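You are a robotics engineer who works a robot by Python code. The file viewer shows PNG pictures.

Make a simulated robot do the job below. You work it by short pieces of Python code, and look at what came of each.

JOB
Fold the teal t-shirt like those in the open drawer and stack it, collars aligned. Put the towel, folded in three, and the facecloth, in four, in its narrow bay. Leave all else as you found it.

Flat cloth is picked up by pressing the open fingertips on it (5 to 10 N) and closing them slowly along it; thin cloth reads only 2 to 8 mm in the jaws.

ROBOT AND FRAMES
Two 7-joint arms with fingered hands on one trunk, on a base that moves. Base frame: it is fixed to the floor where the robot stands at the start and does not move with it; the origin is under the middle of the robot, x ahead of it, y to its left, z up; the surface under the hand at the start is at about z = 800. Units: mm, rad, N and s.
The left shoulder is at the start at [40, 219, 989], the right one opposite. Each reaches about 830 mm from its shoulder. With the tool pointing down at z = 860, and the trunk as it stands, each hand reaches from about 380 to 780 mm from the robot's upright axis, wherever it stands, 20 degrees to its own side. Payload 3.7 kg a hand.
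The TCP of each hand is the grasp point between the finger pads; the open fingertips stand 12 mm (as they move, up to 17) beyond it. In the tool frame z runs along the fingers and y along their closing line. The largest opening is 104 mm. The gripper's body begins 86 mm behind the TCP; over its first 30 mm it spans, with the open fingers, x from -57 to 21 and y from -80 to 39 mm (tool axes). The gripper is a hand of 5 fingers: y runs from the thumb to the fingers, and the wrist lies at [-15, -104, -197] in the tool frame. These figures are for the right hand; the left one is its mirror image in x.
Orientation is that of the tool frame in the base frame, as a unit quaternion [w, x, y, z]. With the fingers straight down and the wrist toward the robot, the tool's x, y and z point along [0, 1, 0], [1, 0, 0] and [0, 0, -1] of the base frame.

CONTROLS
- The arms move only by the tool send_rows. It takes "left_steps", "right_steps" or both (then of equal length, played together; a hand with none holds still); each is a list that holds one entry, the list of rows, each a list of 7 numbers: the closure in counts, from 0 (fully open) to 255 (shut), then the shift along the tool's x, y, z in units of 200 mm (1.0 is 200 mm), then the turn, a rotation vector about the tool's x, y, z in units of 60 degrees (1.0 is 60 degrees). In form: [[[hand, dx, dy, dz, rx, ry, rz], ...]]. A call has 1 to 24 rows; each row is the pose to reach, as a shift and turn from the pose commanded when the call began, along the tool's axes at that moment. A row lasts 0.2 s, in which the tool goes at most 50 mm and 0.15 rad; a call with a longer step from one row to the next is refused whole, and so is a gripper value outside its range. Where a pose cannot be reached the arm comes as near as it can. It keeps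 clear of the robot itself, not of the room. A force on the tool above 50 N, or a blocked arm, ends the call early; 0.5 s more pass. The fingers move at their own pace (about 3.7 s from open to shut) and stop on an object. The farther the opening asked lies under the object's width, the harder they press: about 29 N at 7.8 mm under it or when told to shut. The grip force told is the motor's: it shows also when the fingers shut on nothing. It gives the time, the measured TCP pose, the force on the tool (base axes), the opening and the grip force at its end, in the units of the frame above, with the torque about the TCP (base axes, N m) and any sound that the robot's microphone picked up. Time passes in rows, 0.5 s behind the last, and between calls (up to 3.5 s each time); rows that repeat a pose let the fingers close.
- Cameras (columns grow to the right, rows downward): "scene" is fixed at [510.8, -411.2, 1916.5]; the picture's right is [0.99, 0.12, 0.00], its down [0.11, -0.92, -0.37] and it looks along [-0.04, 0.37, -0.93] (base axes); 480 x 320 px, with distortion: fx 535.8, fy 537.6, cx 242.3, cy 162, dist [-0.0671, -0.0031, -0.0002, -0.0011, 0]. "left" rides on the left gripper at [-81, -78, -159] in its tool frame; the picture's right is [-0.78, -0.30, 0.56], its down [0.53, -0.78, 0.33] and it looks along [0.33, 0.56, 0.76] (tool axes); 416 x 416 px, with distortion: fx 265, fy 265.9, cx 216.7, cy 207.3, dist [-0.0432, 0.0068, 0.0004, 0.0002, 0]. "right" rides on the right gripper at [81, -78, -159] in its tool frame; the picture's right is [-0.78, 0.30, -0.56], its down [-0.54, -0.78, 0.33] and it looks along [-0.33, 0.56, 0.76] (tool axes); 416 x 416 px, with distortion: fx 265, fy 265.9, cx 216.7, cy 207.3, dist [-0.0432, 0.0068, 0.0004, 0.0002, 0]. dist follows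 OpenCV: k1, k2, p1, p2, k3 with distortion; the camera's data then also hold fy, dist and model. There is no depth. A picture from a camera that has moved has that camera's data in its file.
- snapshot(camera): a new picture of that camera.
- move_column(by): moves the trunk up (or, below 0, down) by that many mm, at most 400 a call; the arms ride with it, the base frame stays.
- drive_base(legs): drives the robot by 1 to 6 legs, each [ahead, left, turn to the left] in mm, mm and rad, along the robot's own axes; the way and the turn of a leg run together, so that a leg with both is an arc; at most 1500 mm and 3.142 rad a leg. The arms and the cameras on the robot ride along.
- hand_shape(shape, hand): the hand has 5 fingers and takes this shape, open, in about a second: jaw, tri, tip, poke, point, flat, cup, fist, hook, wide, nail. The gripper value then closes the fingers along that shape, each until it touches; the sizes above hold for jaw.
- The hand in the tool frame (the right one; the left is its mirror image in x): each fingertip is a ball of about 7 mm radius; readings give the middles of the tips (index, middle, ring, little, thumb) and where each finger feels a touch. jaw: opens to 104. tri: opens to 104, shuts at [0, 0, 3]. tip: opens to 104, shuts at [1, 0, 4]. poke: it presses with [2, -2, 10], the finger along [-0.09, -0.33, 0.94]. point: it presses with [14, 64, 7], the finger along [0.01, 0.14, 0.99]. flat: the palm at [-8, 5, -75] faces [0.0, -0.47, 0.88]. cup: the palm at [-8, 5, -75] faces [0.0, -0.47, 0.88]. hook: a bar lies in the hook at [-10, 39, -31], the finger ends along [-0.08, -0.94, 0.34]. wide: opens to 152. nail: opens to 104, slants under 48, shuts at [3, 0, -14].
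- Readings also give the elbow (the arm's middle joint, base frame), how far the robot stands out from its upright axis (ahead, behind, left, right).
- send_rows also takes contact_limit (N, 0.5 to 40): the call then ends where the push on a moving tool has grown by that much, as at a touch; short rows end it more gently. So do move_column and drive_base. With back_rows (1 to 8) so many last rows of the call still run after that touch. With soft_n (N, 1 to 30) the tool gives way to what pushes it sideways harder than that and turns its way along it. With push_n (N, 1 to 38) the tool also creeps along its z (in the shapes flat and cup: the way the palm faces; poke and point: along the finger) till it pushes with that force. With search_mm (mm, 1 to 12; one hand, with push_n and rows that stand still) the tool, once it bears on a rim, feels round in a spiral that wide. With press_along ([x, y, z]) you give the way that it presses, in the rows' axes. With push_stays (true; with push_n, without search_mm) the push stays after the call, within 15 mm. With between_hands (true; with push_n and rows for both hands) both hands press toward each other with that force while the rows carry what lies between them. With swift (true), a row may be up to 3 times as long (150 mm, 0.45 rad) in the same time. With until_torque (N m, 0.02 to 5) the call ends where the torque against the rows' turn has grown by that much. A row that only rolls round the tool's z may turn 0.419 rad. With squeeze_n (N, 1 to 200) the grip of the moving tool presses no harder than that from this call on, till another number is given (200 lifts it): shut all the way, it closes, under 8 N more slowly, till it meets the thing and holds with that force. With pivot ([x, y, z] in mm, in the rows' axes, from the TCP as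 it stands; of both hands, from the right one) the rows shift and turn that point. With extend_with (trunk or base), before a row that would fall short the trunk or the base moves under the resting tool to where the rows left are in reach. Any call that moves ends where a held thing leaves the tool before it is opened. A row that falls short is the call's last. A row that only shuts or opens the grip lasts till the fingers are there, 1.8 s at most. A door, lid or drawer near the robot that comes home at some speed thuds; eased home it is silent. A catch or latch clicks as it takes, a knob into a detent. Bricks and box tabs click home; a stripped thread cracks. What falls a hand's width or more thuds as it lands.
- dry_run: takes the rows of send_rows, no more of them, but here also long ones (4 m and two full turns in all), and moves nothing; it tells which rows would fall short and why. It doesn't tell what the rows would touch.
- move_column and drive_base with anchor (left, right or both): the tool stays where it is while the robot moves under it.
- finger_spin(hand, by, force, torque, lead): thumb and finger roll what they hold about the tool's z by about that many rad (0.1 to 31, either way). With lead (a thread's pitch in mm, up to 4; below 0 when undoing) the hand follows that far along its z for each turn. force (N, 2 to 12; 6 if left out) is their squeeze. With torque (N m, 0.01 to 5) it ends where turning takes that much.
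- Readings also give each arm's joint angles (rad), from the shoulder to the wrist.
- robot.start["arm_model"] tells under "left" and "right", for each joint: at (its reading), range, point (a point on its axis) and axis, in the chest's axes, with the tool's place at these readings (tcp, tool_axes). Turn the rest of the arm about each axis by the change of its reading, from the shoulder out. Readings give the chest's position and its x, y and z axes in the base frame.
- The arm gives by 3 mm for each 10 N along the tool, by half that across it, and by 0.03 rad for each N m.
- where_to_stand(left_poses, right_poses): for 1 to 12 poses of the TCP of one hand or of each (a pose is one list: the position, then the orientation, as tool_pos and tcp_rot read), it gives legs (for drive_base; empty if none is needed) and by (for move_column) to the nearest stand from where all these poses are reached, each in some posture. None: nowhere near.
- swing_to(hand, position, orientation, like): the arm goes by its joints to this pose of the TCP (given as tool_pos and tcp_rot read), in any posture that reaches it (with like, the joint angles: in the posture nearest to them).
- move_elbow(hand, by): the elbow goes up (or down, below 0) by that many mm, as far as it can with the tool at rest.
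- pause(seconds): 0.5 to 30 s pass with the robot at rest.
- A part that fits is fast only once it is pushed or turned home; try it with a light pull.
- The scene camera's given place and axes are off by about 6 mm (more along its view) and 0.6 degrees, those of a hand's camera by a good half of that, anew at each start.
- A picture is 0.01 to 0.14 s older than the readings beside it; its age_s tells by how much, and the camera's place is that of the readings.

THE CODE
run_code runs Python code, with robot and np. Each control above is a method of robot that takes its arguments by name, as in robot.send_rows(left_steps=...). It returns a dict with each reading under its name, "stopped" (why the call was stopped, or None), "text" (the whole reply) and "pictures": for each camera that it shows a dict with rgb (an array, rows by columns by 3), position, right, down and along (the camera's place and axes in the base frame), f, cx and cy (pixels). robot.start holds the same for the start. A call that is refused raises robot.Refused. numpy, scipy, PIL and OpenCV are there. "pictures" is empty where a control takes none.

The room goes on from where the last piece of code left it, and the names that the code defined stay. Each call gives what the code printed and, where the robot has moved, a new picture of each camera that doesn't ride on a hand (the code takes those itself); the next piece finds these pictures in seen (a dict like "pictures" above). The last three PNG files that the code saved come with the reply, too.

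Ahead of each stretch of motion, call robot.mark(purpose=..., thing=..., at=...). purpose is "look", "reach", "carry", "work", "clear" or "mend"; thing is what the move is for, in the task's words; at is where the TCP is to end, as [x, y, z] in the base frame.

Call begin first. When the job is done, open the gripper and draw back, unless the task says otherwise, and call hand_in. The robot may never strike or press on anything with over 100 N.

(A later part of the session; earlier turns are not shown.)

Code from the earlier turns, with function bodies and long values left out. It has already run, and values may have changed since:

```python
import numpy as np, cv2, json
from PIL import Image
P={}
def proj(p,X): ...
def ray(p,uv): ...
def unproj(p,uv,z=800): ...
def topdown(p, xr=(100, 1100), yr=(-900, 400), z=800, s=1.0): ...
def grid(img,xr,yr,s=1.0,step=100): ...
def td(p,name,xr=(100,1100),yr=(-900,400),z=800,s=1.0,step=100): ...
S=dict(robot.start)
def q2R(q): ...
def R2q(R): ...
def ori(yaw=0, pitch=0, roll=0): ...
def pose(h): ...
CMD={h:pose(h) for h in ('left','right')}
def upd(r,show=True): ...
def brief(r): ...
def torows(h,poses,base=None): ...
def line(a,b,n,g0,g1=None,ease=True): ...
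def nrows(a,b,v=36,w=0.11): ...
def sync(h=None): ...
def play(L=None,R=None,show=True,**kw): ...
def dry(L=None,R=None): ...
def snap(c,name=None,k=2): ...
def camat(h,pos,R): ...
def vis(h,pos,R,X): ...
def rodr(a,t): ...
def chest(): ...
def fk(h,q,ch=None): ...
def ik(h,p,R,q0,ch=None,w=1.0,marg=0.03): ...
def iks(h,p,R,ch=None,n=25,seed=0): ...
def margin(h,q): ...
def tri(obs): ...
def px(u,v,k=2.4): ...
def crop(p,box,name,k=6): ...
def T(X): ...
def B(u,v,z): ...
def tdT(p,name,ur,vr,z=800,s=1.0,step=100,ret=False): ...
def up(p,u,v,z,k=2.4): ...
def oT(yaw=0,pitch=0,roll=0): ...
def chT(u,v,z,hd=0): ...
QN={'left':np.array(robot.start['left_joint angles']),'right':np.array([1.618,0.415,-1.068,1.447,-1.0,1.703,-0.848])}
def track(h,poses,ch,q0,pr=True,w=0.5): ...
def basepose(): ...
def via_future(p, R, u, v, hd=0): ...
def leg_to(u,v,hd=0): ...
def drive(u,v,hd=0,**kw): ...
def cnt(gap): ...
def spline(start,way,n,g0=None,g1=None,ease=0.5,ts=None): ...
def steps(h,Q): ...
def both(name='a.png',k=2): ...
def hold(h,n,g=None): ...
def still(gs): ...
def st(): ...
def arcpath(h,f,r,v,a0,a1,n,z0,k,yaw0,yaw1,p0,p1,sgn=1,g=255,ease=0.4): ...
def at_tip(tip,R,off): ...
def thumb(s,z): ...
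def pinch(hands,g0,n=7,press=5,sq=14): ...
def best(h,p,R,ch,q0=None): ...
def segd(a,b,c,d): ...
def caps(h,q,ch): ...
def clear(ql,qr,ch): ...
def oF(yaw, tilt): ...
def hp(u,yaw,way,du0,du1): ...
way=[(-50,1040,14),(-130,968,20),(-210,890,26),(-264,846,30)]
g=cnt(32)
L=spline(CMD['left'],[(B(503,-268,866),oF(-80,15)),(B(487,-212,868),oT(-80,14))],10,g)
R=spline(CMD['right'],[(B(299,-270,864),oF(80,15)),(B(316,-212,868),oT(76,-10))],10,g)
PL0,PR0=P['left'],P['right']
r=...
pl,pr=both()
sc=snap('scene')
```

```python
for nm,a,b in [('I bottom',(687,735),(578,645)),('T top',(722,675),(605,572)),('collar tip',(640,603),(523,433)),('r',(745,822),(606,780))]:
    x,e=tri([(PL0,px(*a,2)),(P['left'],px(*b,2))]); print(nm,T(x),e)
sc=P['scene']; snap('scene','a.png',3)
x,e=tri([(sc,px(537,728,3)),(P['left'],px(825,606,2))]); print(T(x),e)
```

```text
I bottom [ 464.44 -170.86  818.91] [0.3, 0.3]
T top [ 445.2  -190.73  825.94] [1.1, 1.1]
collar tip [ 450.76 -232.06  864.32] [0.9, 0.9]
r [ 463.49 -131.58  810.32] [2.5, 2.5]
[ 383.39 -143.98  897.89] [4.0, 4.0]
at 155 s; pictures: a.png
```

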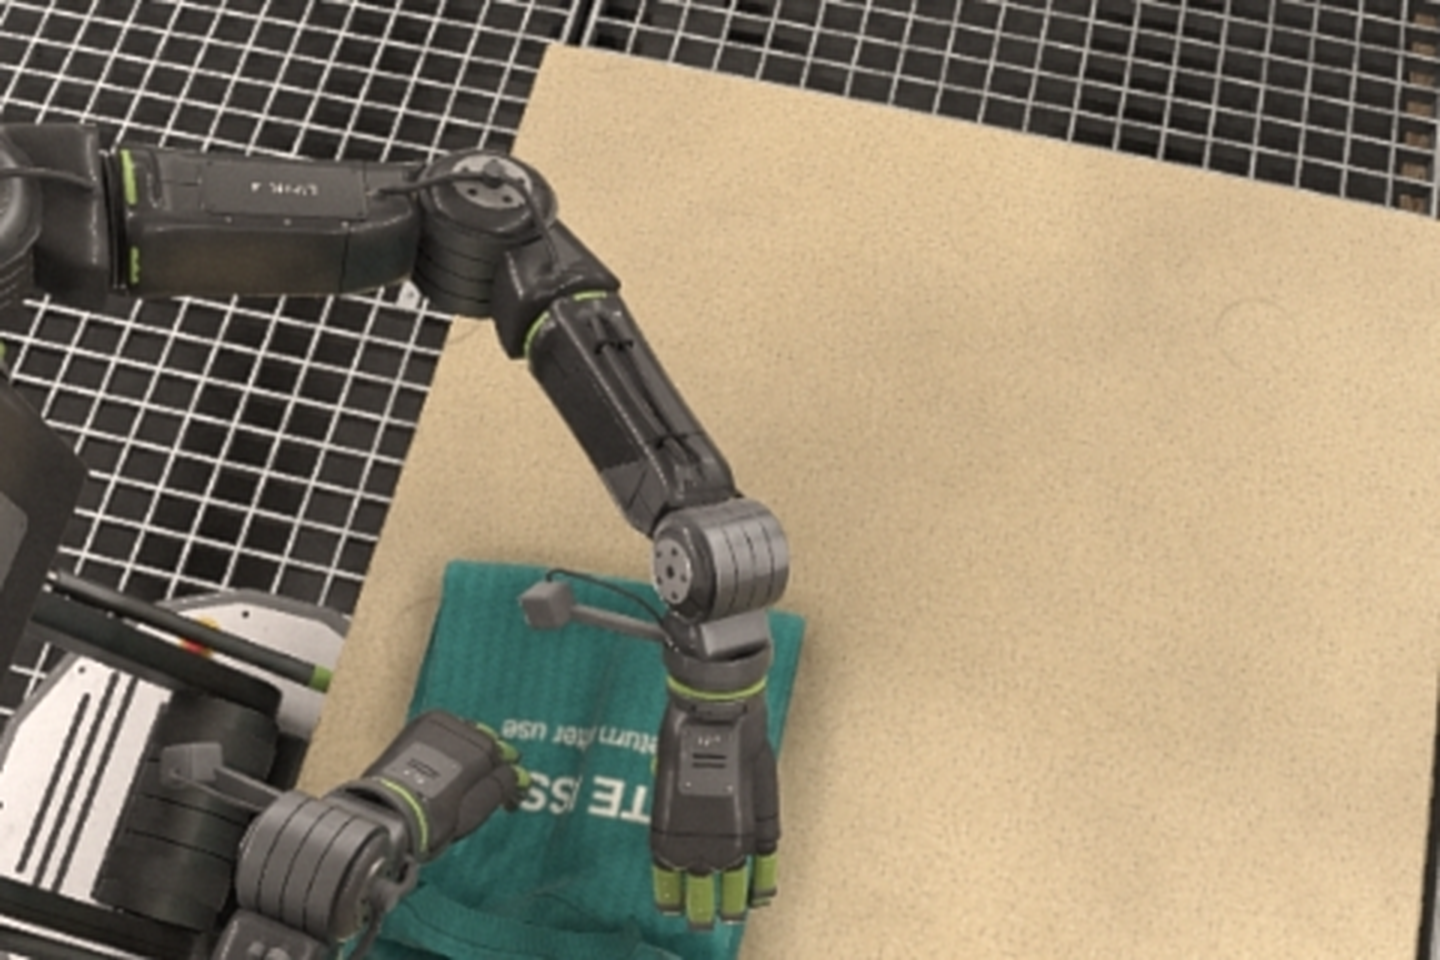

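```python
Ro1=oT(-80,12); Ro2=oT(76,-10)
L=spline(CMD['left'],[(B(485,-238,845),Ro1),(B(485,-300,841),Ro1),(B(485,-362,838),Ro1),(B(487,-372,875),oT(-85,5))],20,g,ts=[0,0.2,0.5,0.8,1],ease=0.2)
R=spline(CMD['right'],[(B(316,-238,843),Ro2),(B(316,-305,839),Ro2),(B(316,-372,836),Ro2),(B(312,-385,875),oT(60,-3))],20,g,ts=[0,0.2,0.5,0.8,1],ease=0.2)
print(steps('left',L),steps('right',R)); r=dry(L,R)
if 'every row' in r['text']:
    r=play(L,R); st()
pl,pr=both(); sc=snap('scene'); tdT(sc,'b.png',(150,700),(-350,150),z=820,s=1.8,step=50)
Image.fromarray(np.hstack([np.array(grid(tdT(p,None,(200,620),(-500,0),z=815,s=1.6,ret=True),(200,620),(-500,0),1.6,50)) for p in (pl,pr)])).save('c.png')
```

```text
(np.float64(13.7), 0.036) (np.float64(14.6), 0.073)
every row is in reach
left fingertips at the last pose, as now bent (base frame): [[434.0, -449.0, 873.0], [451.0, -449.0, 873.0], [467.0, -451.0, 877.0], [482.0, -451.0, 889.0], [441.0, -402.0, 870.0]]
right fingertips at the last pose, as now bent (base frame): [[275.0, -396.0, 870.0], [289.0, -406.0, 870.0], [303.0, -416.0, 874.0], [317.0, -422.0, 886.0], [252.0, -437.0, 874.0]]
t 159.1 stopped: None base [-72.2, -191.3, -0.117] chest [-71.6, -194.2, 1102.6]
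  left [440.9, -425.6, 874.9] z [-0.   -0.09 -1.  ] y [-0.03 -1.    0.09] F [-0.1, 0.1, -0.1] gap 31.6 gf 0.0 elb [295.1, -58.1, 1051.0]
  right [266.3, -418.4, 875.3] z [-0.04 -0.04 -1.  ] y [ 0.59  0.8  -0.05] F [0.3, 0.0, 0.5] gap 31.9 gf 0.1 elb [24.9, -718.0, 1062.2]
   ["left joints allow a turn about the tool's z of: [0.349, -1.92]", "right joints allow a turn about the tool's z of: [2.443, -3.316]"]
left T [ 486.25 -372.95  874.9 ] F [-0.1, 0.1, -0.1] gap 31.6 gf 0.0
right T [ 311.95 -385.56  875.3 ] F [0.3, 0.0, 0.5] gap 31.9 gf 0.1
at 159 s; pictures: scene, a.png, b.png, c.png
```

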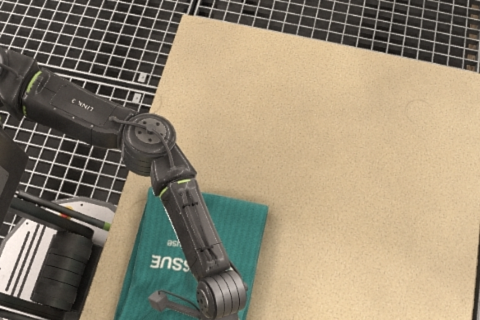

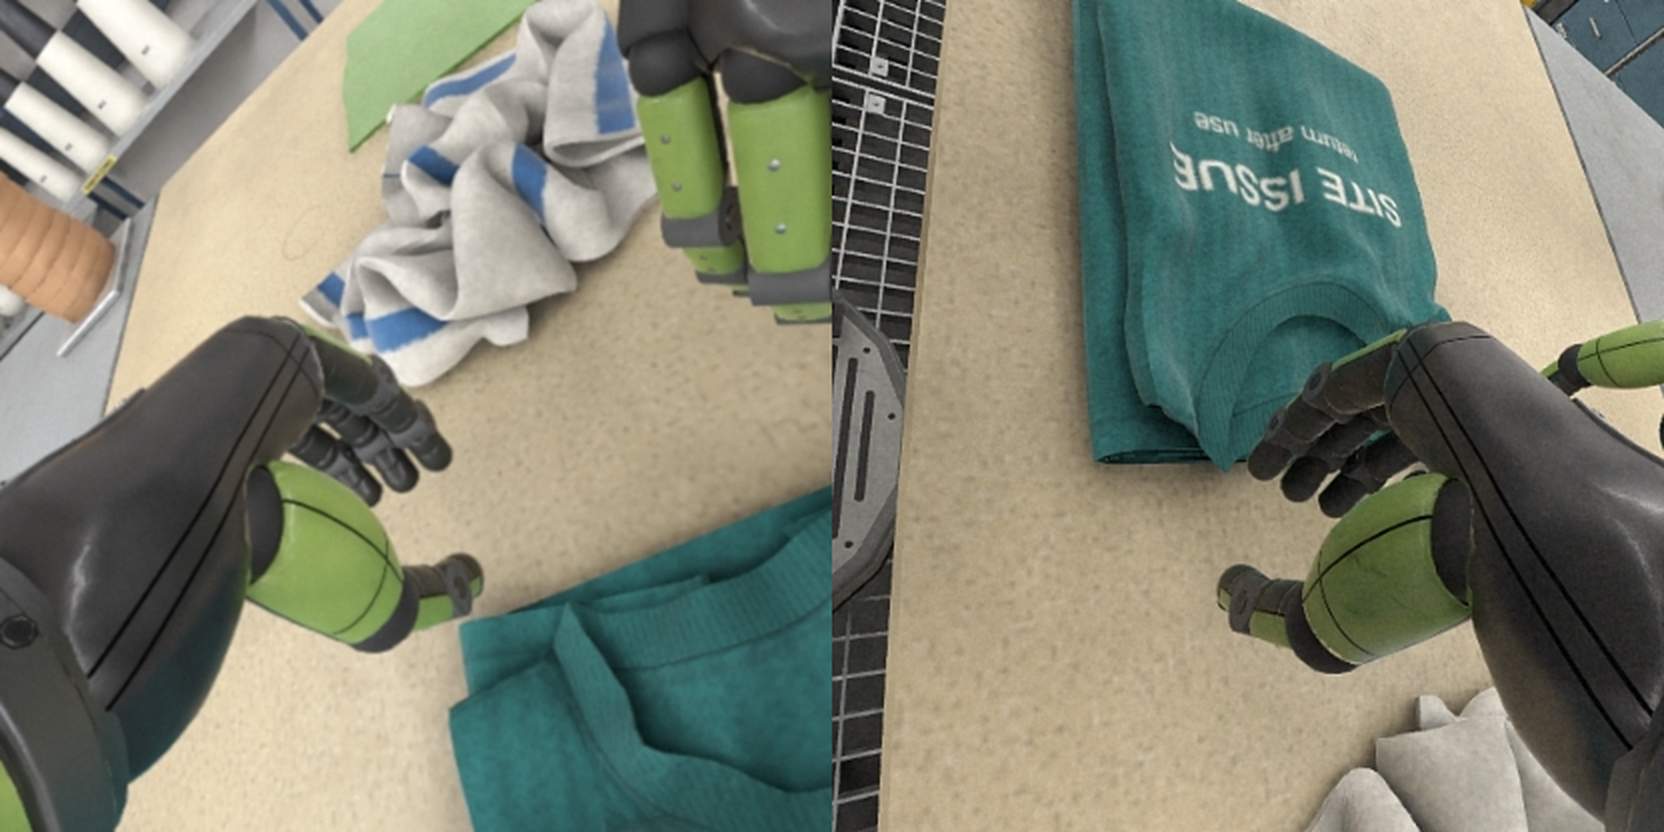

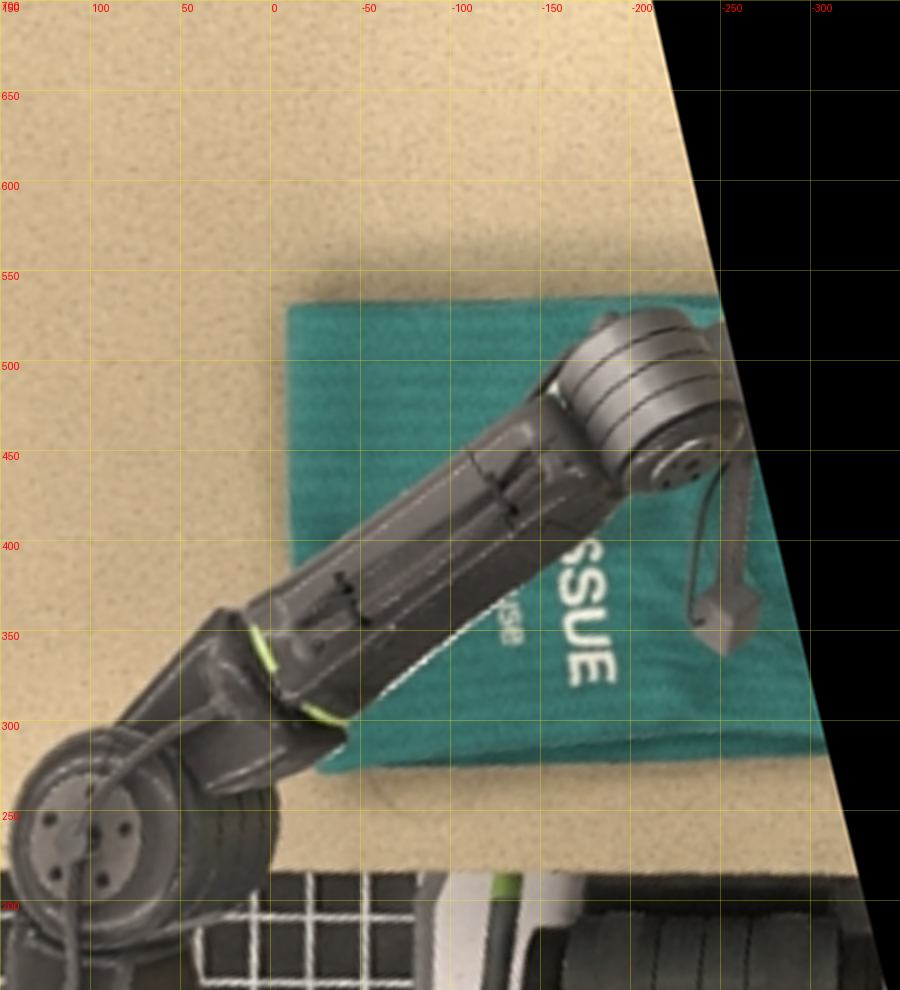

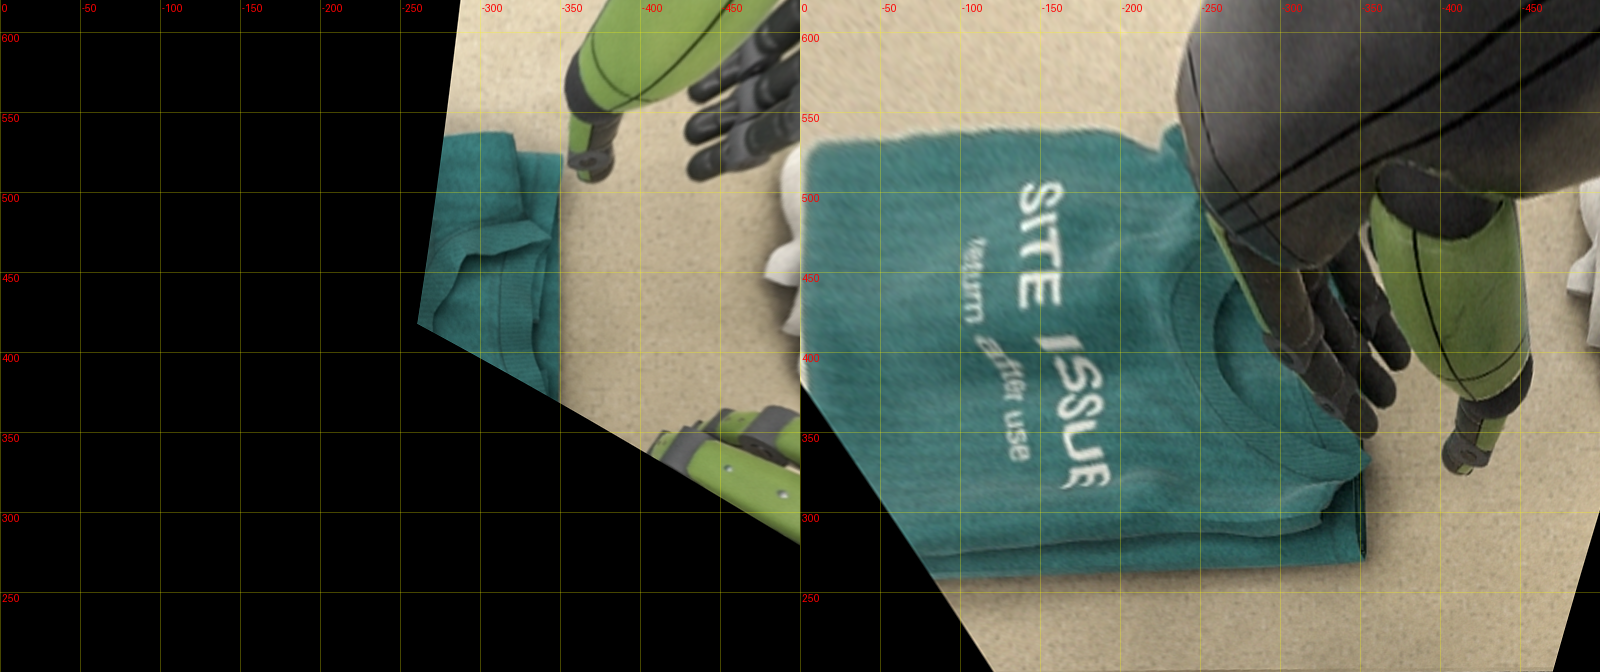

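```python
BU,BV,HD=-62,-105,-32
ql=np.array(S['left_joint angles']); qr=np.array(S['right_joint angles'])
for nm,v,z,zc in [('ready',-306,885,1102),('grip',-306,818,1102),('mid',-280,1000,1102),('top',-250,1070,1102),('top2',-250,1180,1212)]:
    ch=chT(BU,BV,zc,HD)
    a,e1=best('right',B(310,v,z),oT(-76,-7),ch); b,e2=best('left',B(500,v,z),oT(-104,-7),ch); print(nm,round(e1),round(e2),a,b,clear(b,a,ch))
print('drawer')
for zc in (1000,1060):
  for bu in (-590,):
    for nm,u,z,pt in [('hang',-190,1100,-7),('touch',-190,975,-7),('mid',-30,830,0),('end',112,690,0),('end',112,690,10)]:
        ch=chT(bu,-746,zc,0)
        a,e1=best('right',B(u,-841,z),oT(14,pt),ch); b,e2=best('left',B(u,-651,z),oT(-14,pt),ch); print(zc,nm,round(e1),round(e2),a,clear(b,a,ch),T(fk('right',a,ch)[2][3]))
```

```text
ready 0 0 [ 1.57  0.08 -1.6   1.72  1.2  -1.93  2.35] [ 1.23  0.43 -0.93  1.15  1.4  -1.47 -0.68] (np.float64(16.88917324029599), np.float64(149.32815630969623))
grip 0 0 [ 1.36  0.08 -1.6   1.69  0.98 -1.93  2.32] [ 1.13  0.43 -0.96  1.11  1.38 -1.35 -0.75] (np.float64(16.88863322866915), np.float64(149.32876274597163))
mid 0 0 [ 1.91  0.01 -1.57  1.64  1.54 -1.93  2.33] [ 1.41  0.46 -0.84  1.17  1.47 -1.68 -0.61] (np.float64(16.89023094407674), np.float64(135.54974657335543))
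top 0 0 [ 2.12 -0.08 -1.57  1.49  1.73 -1.93  2.26] [ 1.53  0.47 -0.79  1.14  1.51 -1.82 -0.59] (np.float64(16.891078319400798), np.float64(110.95589942912665))
top2 0 0 [ 2.12 -0.08 -1.57  1.49  1.73 -1.93  2.26] [ 1.53  0.47 -0.79  1.14  1.51 -1.82 -0.59] (np.float64(16.891078319400798), np.float64(110.95589942912665))
drawer
1000 hang 0 0 [ 2.03  0.53 -1.08  1.71  1.64 -1.93  0.99] (np.float64(16.89587287080395), np.float64(156.47526499798522)) [ -302.01 -1108.33  1135.05]
1000 touch 0 0 [ 1.62  0.57 -0.95  2.05  1.4  -1.93  1.1 ] (np.float64(16.89435939020577), np.float64(126.52090085049417)) [ -277.26 -1122.71  1027.13]
1000 mid 0 0 [ 1.32  0.56 -1.14  1.7   0.93 -1.43  0.79] (np.float64(26.550492201268625), np.float64(209.5631316077376)) [ -279.23 -1116.79   940.84]
1000 end 0 0 [ 1.24  0.19 -1.19  0.74  0.93 -0.92  0.32] (np.float64(26.550513006601562), np.float64(173.1160398657947)) [ -250.9  -1005.16   905.83]
1000 end 0 0 [ 1.17  0.31 -1.24  0.99  0.76 -0.78  0.55] (np.float64(39.335513154167415), np.float64(186.48795050996713)) [ -265.25 -1044.32   888.2 ]
1060 hang 0 0 [ 1.84  0.56 -1.01  1.89  1.54 -1.93  1.06] (np.float64(16.89516546435636), np.float64(140.61535022425812)) [ -286.02 -1117.39  1144.97]
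1060 touch 0 0 [ 1.49  0.62 -1.01  2.15  1.28 -1.85  1.13] (np.float64(16.894025575099676), np.float64(121.35918045176749)) [ -283.66 -1134.89  1049.17]
1060 mid 0 0 [ 1.22  0.57 -1.2   1.7   0.84 -1.32  0.81] (np.float64(26.550302893169544), np.float64(205.97994522461283)) [ -288.68 -1120.28   973.8 ]
1060 end 0 0 [ 1.17  0.11 -1.19  0.56  0.94 -0.77  0.24] (np.float64(26.550465950154873), np.float64(155.88185049212248)) [-255.84 -979.94  945.04]
1060 end 0 0 [ 1.1   0.25 -1.27  0.84  0.73 -0.64  0.54] (np.float64(39.335317387847525), np.float64(170.03120877656434)) [ -270.15 -1025.3    926.09]
at 159 s; pictures: none, as the robot has not moved
```

```python
for HD in (-35,-42,-50):
  for BU in (-50,):
    for BV in (-100,-50,0,50):
        ch=chT(BU,BV,1140,HD); s=''
        for v,z in ((-306,818),(-270,1050)):
            a,e1=ik('right',B(310,v,z),oT(-73,-7),QN['left'].copy(),ch,w=0.5,marg=0.25); b,e2=ik('left',B(500,v,z),oT(-103,-7),QN['left'].copy(),ch,w=0.5,marg=0.25)
            s+=f' | {e1:.0f} {e2:.0f} {a} {b[3]:.2f} %d/%d'%clear(b,a,ch)
        print(HD,BV,s)
```

```text
-35 -100  | 0 0 [ 1.4   0.05 -1.77  1.68  1.   -1.76  2.34] 1.20 19/136 | 0 0 [ 2.08 -0.04 -1.69  1.65  1.68 -1.76  2.27] 1.31 19/114
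-35 -50  | 0 0 [ 1.35  0.18 -1.7   1.71  0.92 -1.76  2.21] 0.99 19/153 | 0 0 [ 2.05  0.09 -1.7   1.69  1.62 -1.76  2.19] 1.14 19/127
-35 0  | 0 0 [ 1.28  0.3  -1.59  1.7   0.82 -1.76  2.05] 0.69 19/161 | 0 0 [ 2.01  0.21 -1.7   1.7   1.55 -1.76  2.08] 0.91 19/143
-35 50  | 0 8 [ 1.18  0.39 -1.43  1.67  0.71 -1.76  1.86] 0.28 11/146 | 0 0 [ 1.97  0.32 -1.69  1.69  1.47 -1.76  1.97] 0.55 19/159
-42 -100  | 0 0 [ 1.36 -0.08 -1.73  1.58  0.94 -1.76  2.22] 1.35 19/124 | 1 0 [ 2.06 -0.15 -1.64  1.55  1.63 -1.76  2.19] 1.45 20/100
-42 -50  | 0 0 [ 1.31  0.05 -1.65  1.6   0.85 -1.76  2.09] 1.18 19/147 | 0 0 [ 2.02 -0.03 -1.64  1.59  1.57 -1.76  2.1 ] 1.30 19/125
-42 0  | 0 0 [ 1.23  0.15 -1.54  1.59  0.75 -1.76  1.93] 0.95 19/153 | 0 0 [ 1.97  0.08 -1.64  1.59  1.5  -1.76  2.  ] 1.12 19/139
-42 50  | 0 0 [ 1.13  0.22 -1.37  1.55  0.62 -1.76  1.74] 0.59 19/157 | 0 0 [ 1.92  0.18 -1.62  1.58  1.42 -1.76  1.88] 0.86 19/155
-50 -100  | 13 0 [ 1.25 -0.15 -1.64  1.54  0.79 -1.76  2.06] 1.50 32/106 | 28 0 [ 2.02 -0.15 -1.57  1.61  1.57 -1.66  2.12] 1.59 49/81
-50 -50  | 0 0 [ 1.24 -0.11 -1.6   1.47  0.76 -1.76  1.95] 1.35 19/134 | 6 0 [ 1.97 -0.15 -1.57  1.5   1.5  -1.75  2.01] 1.46 25/115
-50 0  | 0 0 [ 1.16 -0.02 -1.46  1.45  0.64 -1.76  1.78] 1.17 19/135 | 0 0 [ 1.93 -0.08 -1.58  1.47  1.44 -1.76  1.9 ] 1.30 19/134
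-50 50  | 0 0 [ 1.13  0.04 -1.37  1.4   0.58 -1.71  1.63] 0.91 19/140 | 0 0 [ 1.87  0.01 -1.55  1.44  1.36 -1.76  1.78] 1.10 19/148
at 159 s; pictures: none, as the robot has not moved
```

```python
BU,BV,HD=-50,-30,-42
Lr=via_future(B(500,-300,888),oT(-103,-7),BU,BV,HD); Rr=via_future(B(310,-300,888),oT(-73,-7),BU,BV,HD)
g=cnt(50)
L=line(CMD['left'],Lr,18,cnt(32),g); R=line(CMD['right'],Rr,18,cnt(32),g)
print(steps('left',L),steps('right',R)); r=dry(L,R)
if 'every row' in r['text']:
    robot.mark(purpose='reach',thing='shoulders of the folded teal t-shirt',at=[float(x) for x in B(500,-300,888)])
    r=play(L,R); st()
    SCf=snap('scene')
    if not r['stopped']: drive(BU,BV,HD); st()
    print(S['left_joint angles'],S['right_joint angles'])
pl,pr=both()
Image.fromarray(np.hstack([np.array(grid(tdT(p,None,(200,620),(-450,-150),z=812,s=2.4,ret=True),(200,620),(-450,-150),2.4,50)) for p in (pl,pr)])).save('c.png')
```

```text
(np.float64(24.5), 0.033) (np.float64(17.2), 0.114)
every row is in reach
left fingertips at the last pose, as now bent (base frame): [[536.0, -117.0, 882.0], [552.0, -111.0, 882.0], [567.0, -106.0, 886.0], [582.0, -103.0, 898.0], [524.0, -72.0, 889.0]]
right fingertips at the last pose, as now bent (base frame): [[399.0, -212.0, 881.0], [389.0, -226.0, 881.0], [379.0, -239.0, 885.0], [373.0, -254.0, 897.0], [359.0, -188.0, 888.0]]
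t 163.9 stopped: None base [-72.2, -191.3, -0.117] chest [-70.6, -191.3, 1100.3]
  left [533.5, -94.5, 888.7] z [-0.05  0.11 -0.99] y [ 0.37 -0.92 -0.12] F [-0.1, 0.2, 0.0] gap 48.4 gf 0.1 elb [277.9, 157.0, 1081.0]
  right [377.8, -202.4, 887.9] z [-0.09  0.07 -0.99] y [ 0.79 -0.61 -0.11] F [0.3, -0.1, 0.7] gap 48.6 gf 0.0 elb [255.0, -455.0, 1107.7]
   ["left joints allow a turn about the tool's z of: [0.698, -2.967]", "right joints allow a turn about the tool's z of: [1.571, -4.189]"]
left T [540.77 -33.5  888.7 ] F [-0.1, 0.2, 0.0] gap 48.4 gf 0.1
right T [ 398.28 -158.33  887.9 ] F [0.3, -0.1, 0.7] gap 48.6 gf 0.0
leg [-61.86 160.53  -0.73]
t 166.3 stopped: None base [-57.4, -27.5, -0.851] chest [-52.1, -29.2, 1100.2]
  left [461.2, -361.7, 888.7] z [ 0.04  0.11 -0.99] y [-0.34 -0.93 -0.12] F [0.2, 0.1, 0.1] gap 48.4 gf 0.0 elb [441.1, -2.8, 1081.1]
  right [273.4, -338.1, 887.5] z [-0.02  0.11 -0.99] y [ 0.18 -0.98 -0.11] F [0.4, -0.7, 0.8] gap 48.6 gf 0.1 elb [14.1, -443.1, 1108.1]
base T [-53.92 -33.82   0.  ] -42.258708365633055
left T [ 499.18 -307.17  888.7 ] F [0.2, 0.1, 0.1] gap 48.4 gf 0.0
right T [ 309.92 -304.98  887.5 ] F [0.4, -0.7, 0.8] gap 48.6 gf 0.1
[1.484, 0.623, -1.417, 1.216, 1.721, -1.18, -0.524] [1.595, 0.075, -1.607, 1.674, 1.134, -1.813, 2.091]
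at 166 s; pictures: scene, a.png, c.png
```

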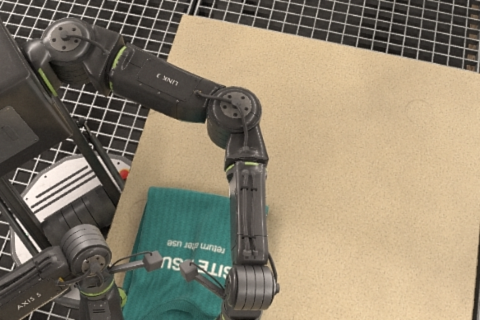

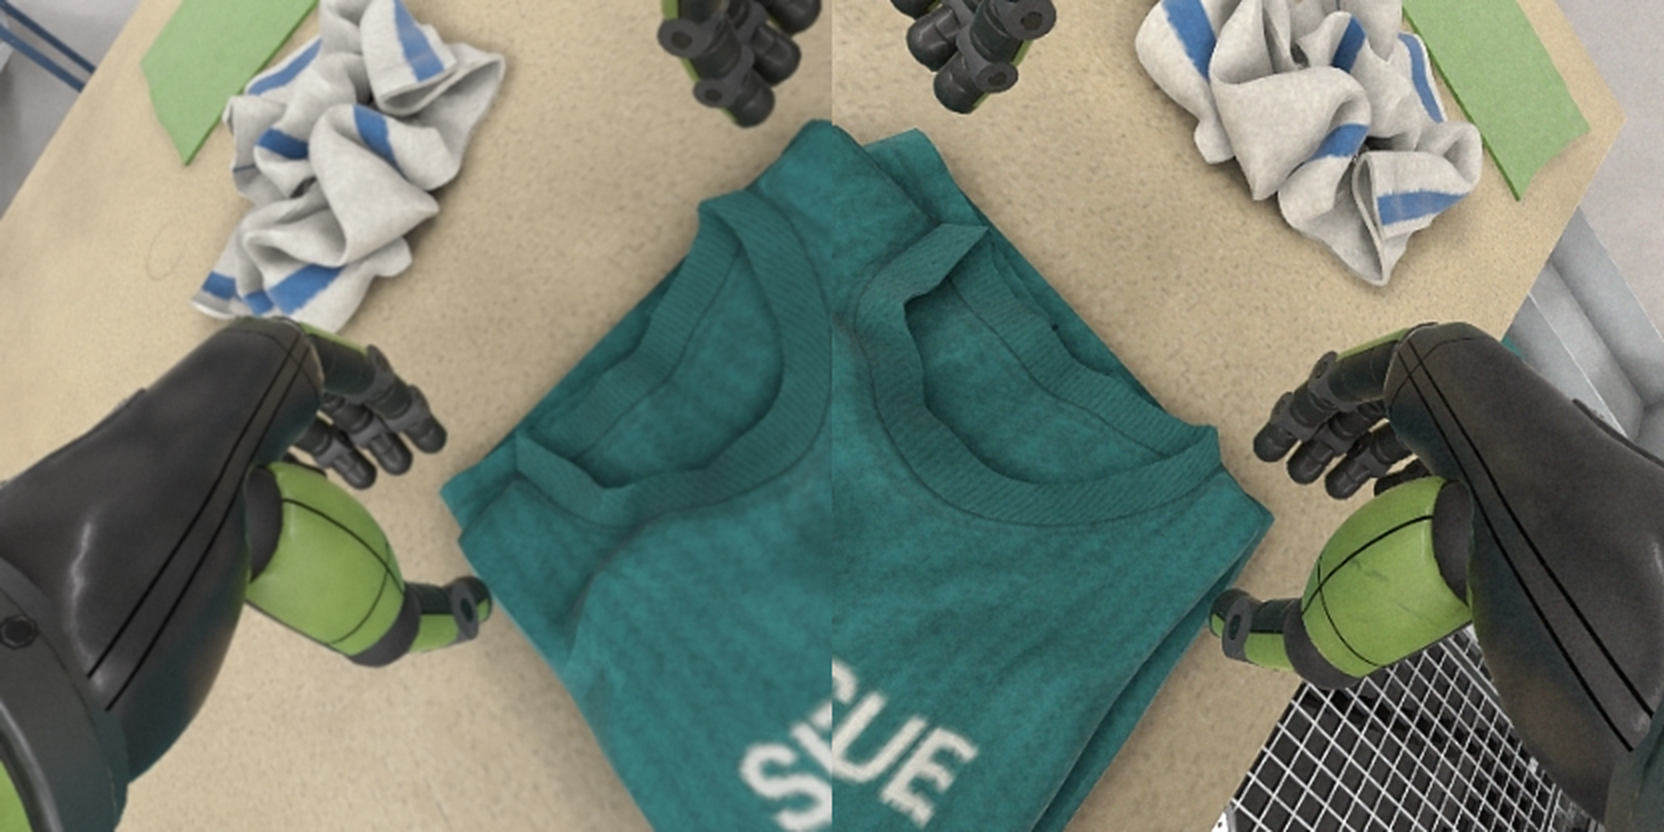

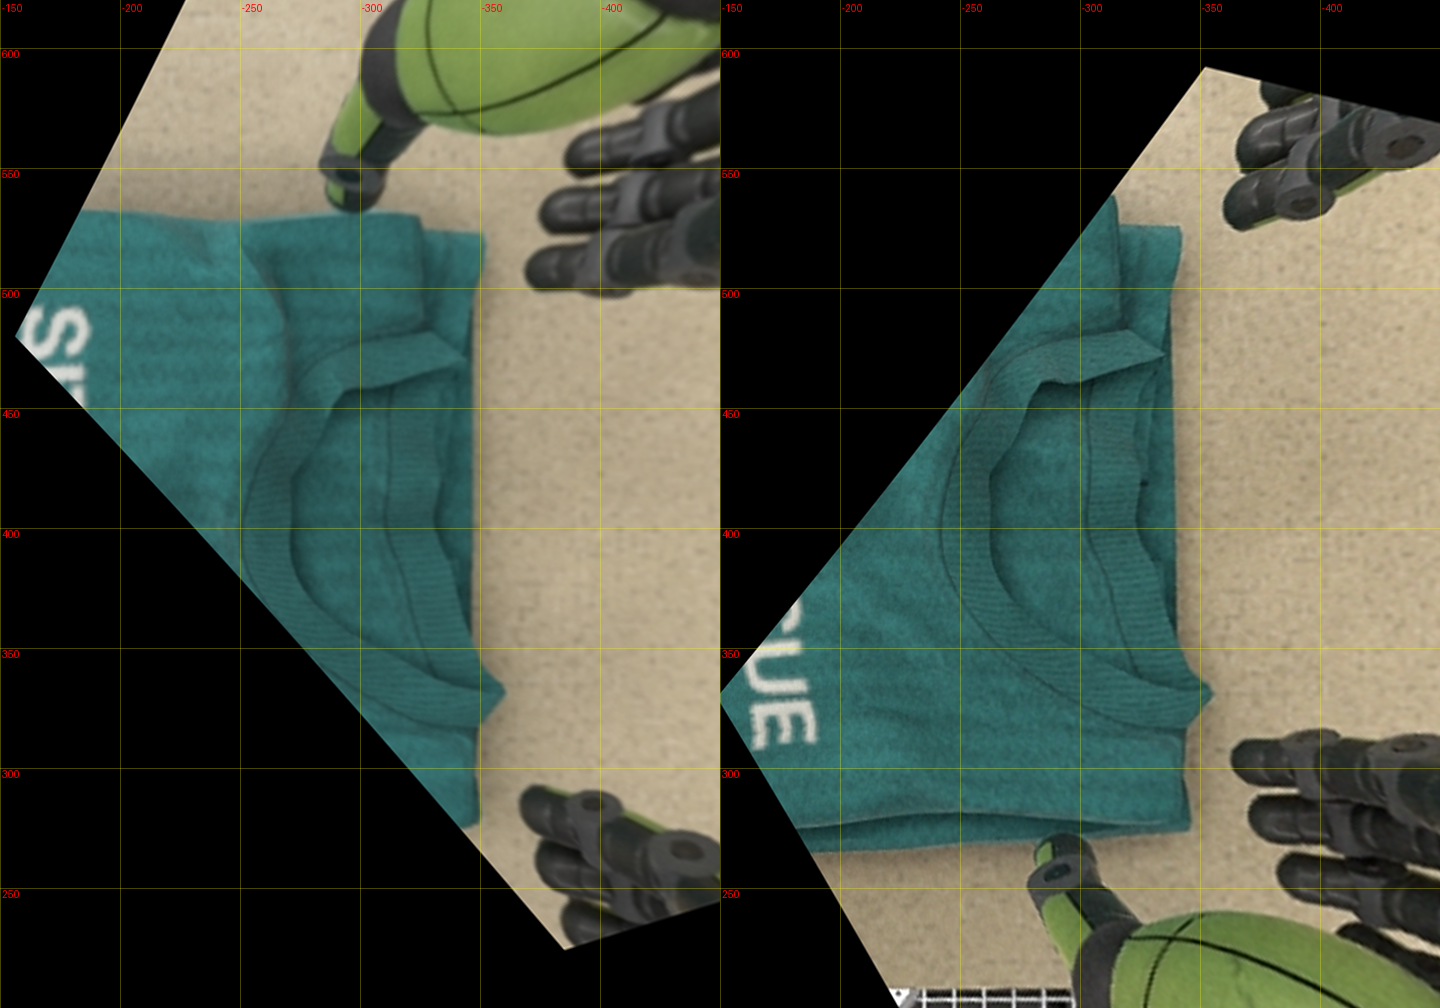

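```python
L=line(CMD['left'],(B(501,-304,826),oT(-102,-6)),6,g); R=line(CMD['right'],(B(304,-300,825),oT(-76,-1.5)),6,g)
r=dry(L,R)
if 'every row' in r['text']:
    r=play(L,R,show=False); st()
    if not r['stopped']: pinch(['left','right'],g,n=9,press=6,sq=20)
pl,pr=both()
```

```text
every row is in reach
left fingertips at the last pose, as now bent (base frame): [[448.0, -386.0, 819.0], [464.0, -391.0, 819.0], [480.0, -398.0, 823.0], [494.0, -405.0, 835.0], [474.0, -328.0, 827.0]]
right fingertips at the last pose, as now bent (base frame): [[278.0, -362.0, 821.0], [261.0, -365.0, 821.0], [244.0, -367.0, 825.0], [229.0, -372.0, 837.0], [262.0, -300.0, 823.0]]
left T [ 501.54 -303.17  826.2 ] F [0.1, 0.0, 0.4] gap 48.4 gf 0.0
right T [ 304.82 -299.12  825.1 ] F [0.4, -0.1, 0.9] gap 48.8 gf 0.1
stopped None
left T [ 501.46 -303.28  815.4 ] F [-0.4, -0.4, 9.9] gap 10.3 gf 19.6
right T [ 304.3  -298.97  816.  ] F [0.7, -1.5, 9.1] gap 15.8 gf 20.0
[[-6.9, 13.0, 3.9], [10.9, 12.2, 2.6], [27.5, 8.7, 1.4], [42.0, 9.8, -12.7], [-2.1, -5.8, 1.6]]
[[7.1, 13.6, 3.2], [-10.6, 14.8, 2.7], [-28.1, 11.7, 0.8], [-43.3, 12.1, -11.6], [2.0, -5.6, -0.1]]
at 174 s; pictures: scene, a.png
```

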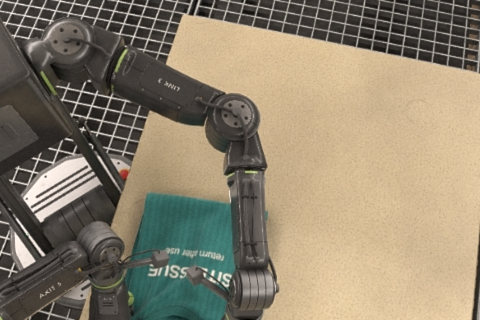

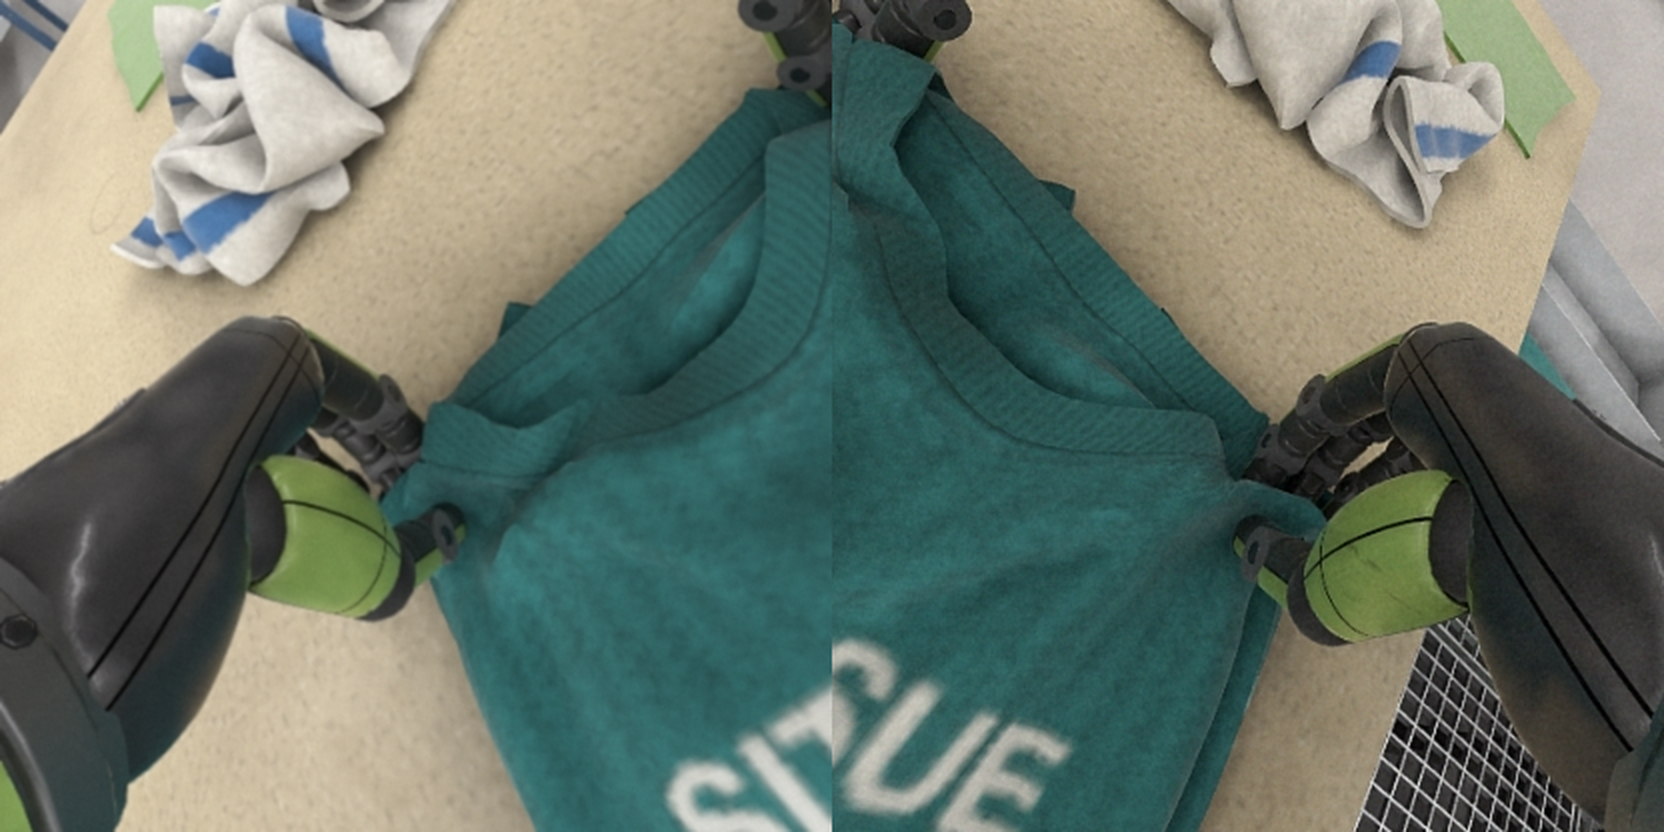

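```python
robot.mark(purpose='carry',thing='folded teal t-shirt to the stack in the drawer',at=[float(x) for x in B(112,-651,690)])
L=line(CMD['left'],(B(501,-280,905),oT(-102,-6)),8,255); R=line(CMD['right'],(B(304,-276,905),oT(-76,-1.5)),8,255)
r=play(L,R); st()
pl,pr=both(); snap('scene','b.png',2.5)
```

```text
t 176.9 stopped: None base [-57.3, -27.3, -0.851] chest [-51.4, -28.0, 1099.9]
  left [466.1, -334.0, 903.3] z [ 0.03  0.1  -0.99] y [-0.31 -0.94 -0.11] F [-0.1, 0.2, -0.5] gap 9.2 gf 20.2 elb [448.0, 27.1, 1082.2]
  right [270.4, -308.6, 905.6] z [-0.01  0.02 -1.  ] y [ 0.13 -0.99 -0.02] F [0.6, -0.2, 0.1] gap 5.5 gf 19.6 elb [35.1, -414.8, 1158.1]
   ["left joints allow a turn about the tool's z of: [1.047, -2.967]", "right joints allow a turn about the tool's z of: [1.222, -4.712]"]
left T [ 500.91 -279.09  903.3 ] F [-0.1, 0.2, -0.5] gap 9.2 gf 20.2
right T [ 303.6  -276.01  905.6 ] F [0.6, -0.2, 0.1] gap 5.5 gf 19.6
at 178 s; pictures: scene, a.png, b.png
```

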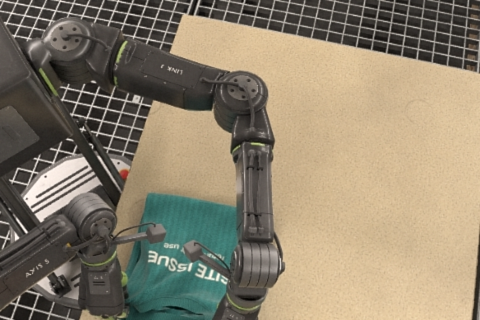

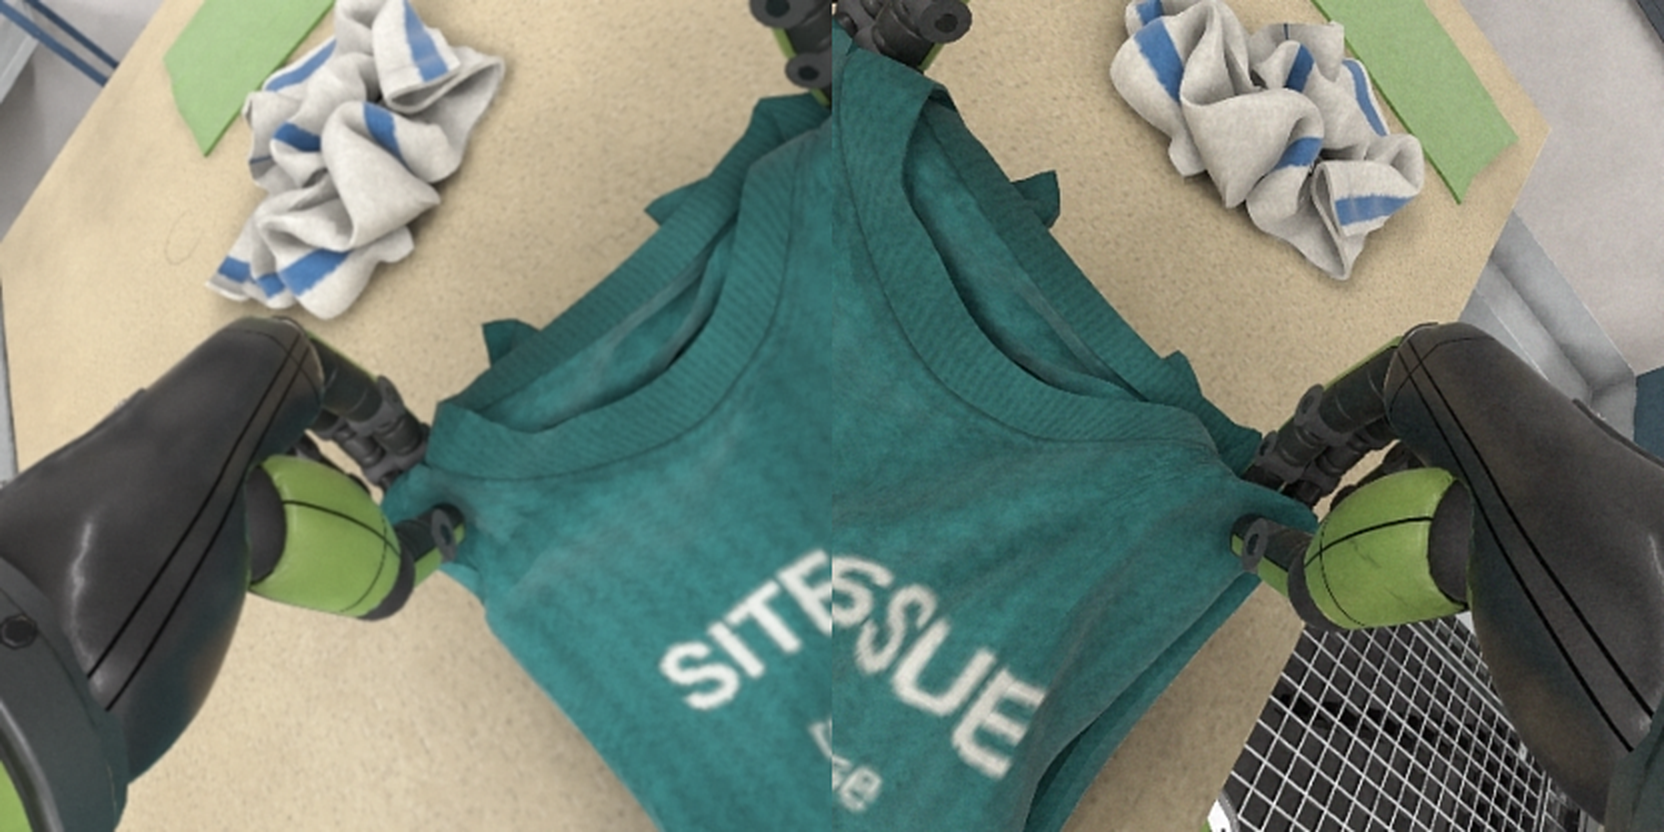

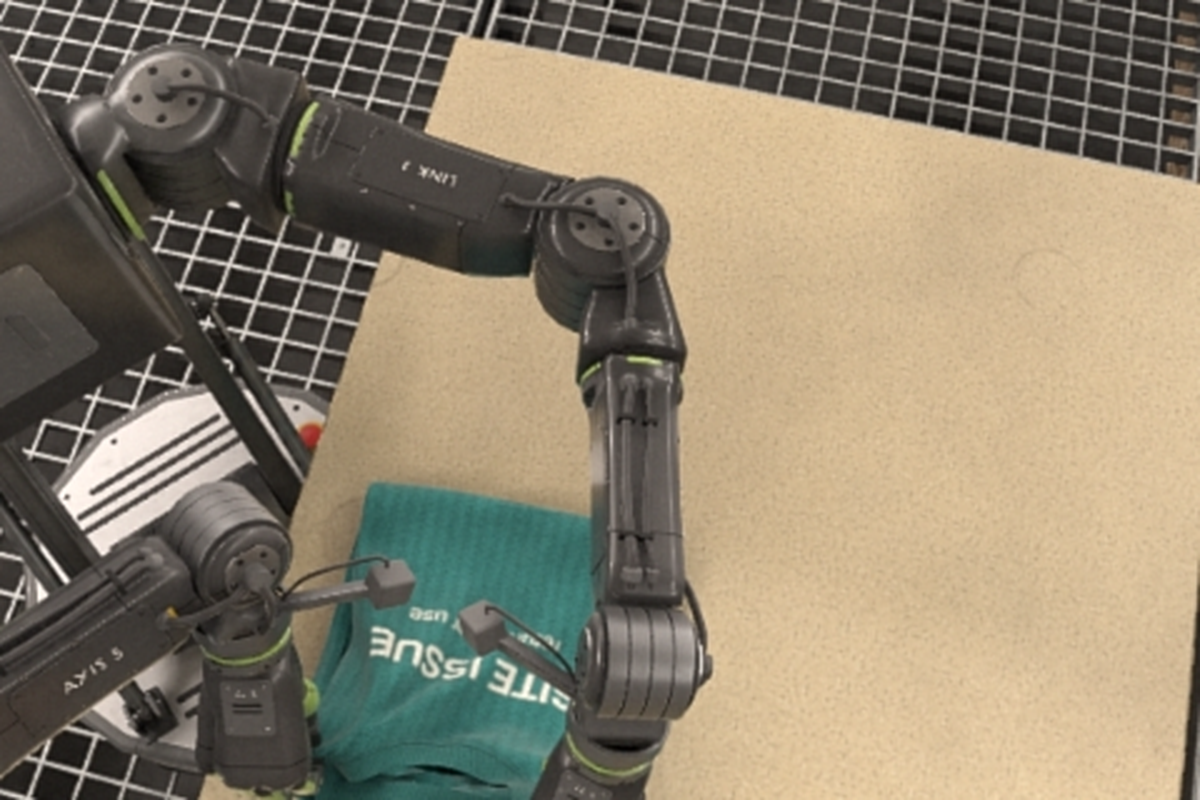

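```python
L=line(CMD['left'],(B(501,-250,1055),oT(-102,-4)),10,255); R=line(CMD['right'],(B(304,-246,1055),oT(-76,-1.5)),10,255)
r=dry(L,R)
if 'every row' in r['text']:
    r=play(L,R); st()
    if not r['stopped']:
        r=upd(robot.move_column(by=125)); sync(); st()
print(S['left_fingertips'],S['right_fingertips'])
pl,pr=both(); snap('scene','b.png',2.5)
```

```text
every row is in reach
left fingertips at the last pose, as now bent (base frame): [[460.0, -316.0, 1051.0], [475.0, -321.0, 1052.0], [493.0, -321.0, 1055.0], [505.0, -329.0, 1068.0], [468.0, -301.0, 1055.0]]
right fingertips at the last pose, as now bent (base frame): [[282.0, -292.0, 1050.0], [265.0, -293.0, 1051.0], [248.0, -289.0, 1054.0], [232.0, -293.0, 1067.0], [275.0, -274.0, 1054.0]]
t 180.1 stopped: None base [-57.4, -27.3, -0.851] chest [-51.4, -27.6, 1100.2]
  left [468.8, -306.1, 1055.8] z [ 0.02  0.08 -1.  ] y [-0.32 -0.94 -0.08] F [-0.1, -0.1, -0.7] gap 9.2 gf 20.3 elb [446.9, 34.9, 1144.0]
  right [274.3, -279.2, 1054.9] z [-0.01  0.03 -1.  ] y [ 0.14 -0.99 -0.03] F [0.4, -0.4, -0.4] gap 5.2 gf 20.0 elb [18.1, -372.0, 1266.1]
   ["left joints allow a turn about the tool's z of: [0.873, -2.793]", "right joints allow a turn about the tool's z of: [0.698, -3.665]"]
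left T [ 500.44 -251.06 1055.8 ] F [-0.1, -0.1, -0.7] gap 9.2 gf 20.3
right T [ 304.14 -246.35 1054.9 ] F [0.4, -0.4, -0.4] gap 5.2 gf 20.0
t 182.4 stopped: None base [-57.3, -27.3, -0.851] chest [-50.3, -28.5, 1225.1]
  left [469.3, -306.1, 1180.6] z [ 0.02  0.08 -1.  ] y [-0.32 -0.94 -0.08] F [-0.2, 0.3, -0.6] gap 9.2 gf 20.2 elb [447.0, 37.1, 1272.1]
  right [274.4, -279.7, 1180.0] z [-0.01  0.03 -1.  ] y [ 0.14 -0.99 -0.03] F [0.5, 0.0, -0.2] gap 5.2 gf 19.8 elb [18.0, -372.0, 1391.0]
left T [ 500.93 -251.01 1180.6 ] F [-0.2, 0.3, -0.6] gap 9.2 gf 20.2
right T [ 304.3  -246.84 1180.  ] F [0.5, 0.0, -0.2] gap 5.2 gf 19.8
[[-4.7, 12.5, 4.0], [11.0, 12.2, 3.0], [28.2, 7.3, 1.0], [42.3, 9.2, -12.0], [-2.1, -5.0, 1.4]] [[6.0, 12.9, 5.1], [-10.8, 11.6, 3.7], [-26.8, 6.0, 0.1], [-42.7, 7.0, -12.0], [2.6, -6.8, 1.9]]
at 184 s; pictures: scene, a.png, b.png
```

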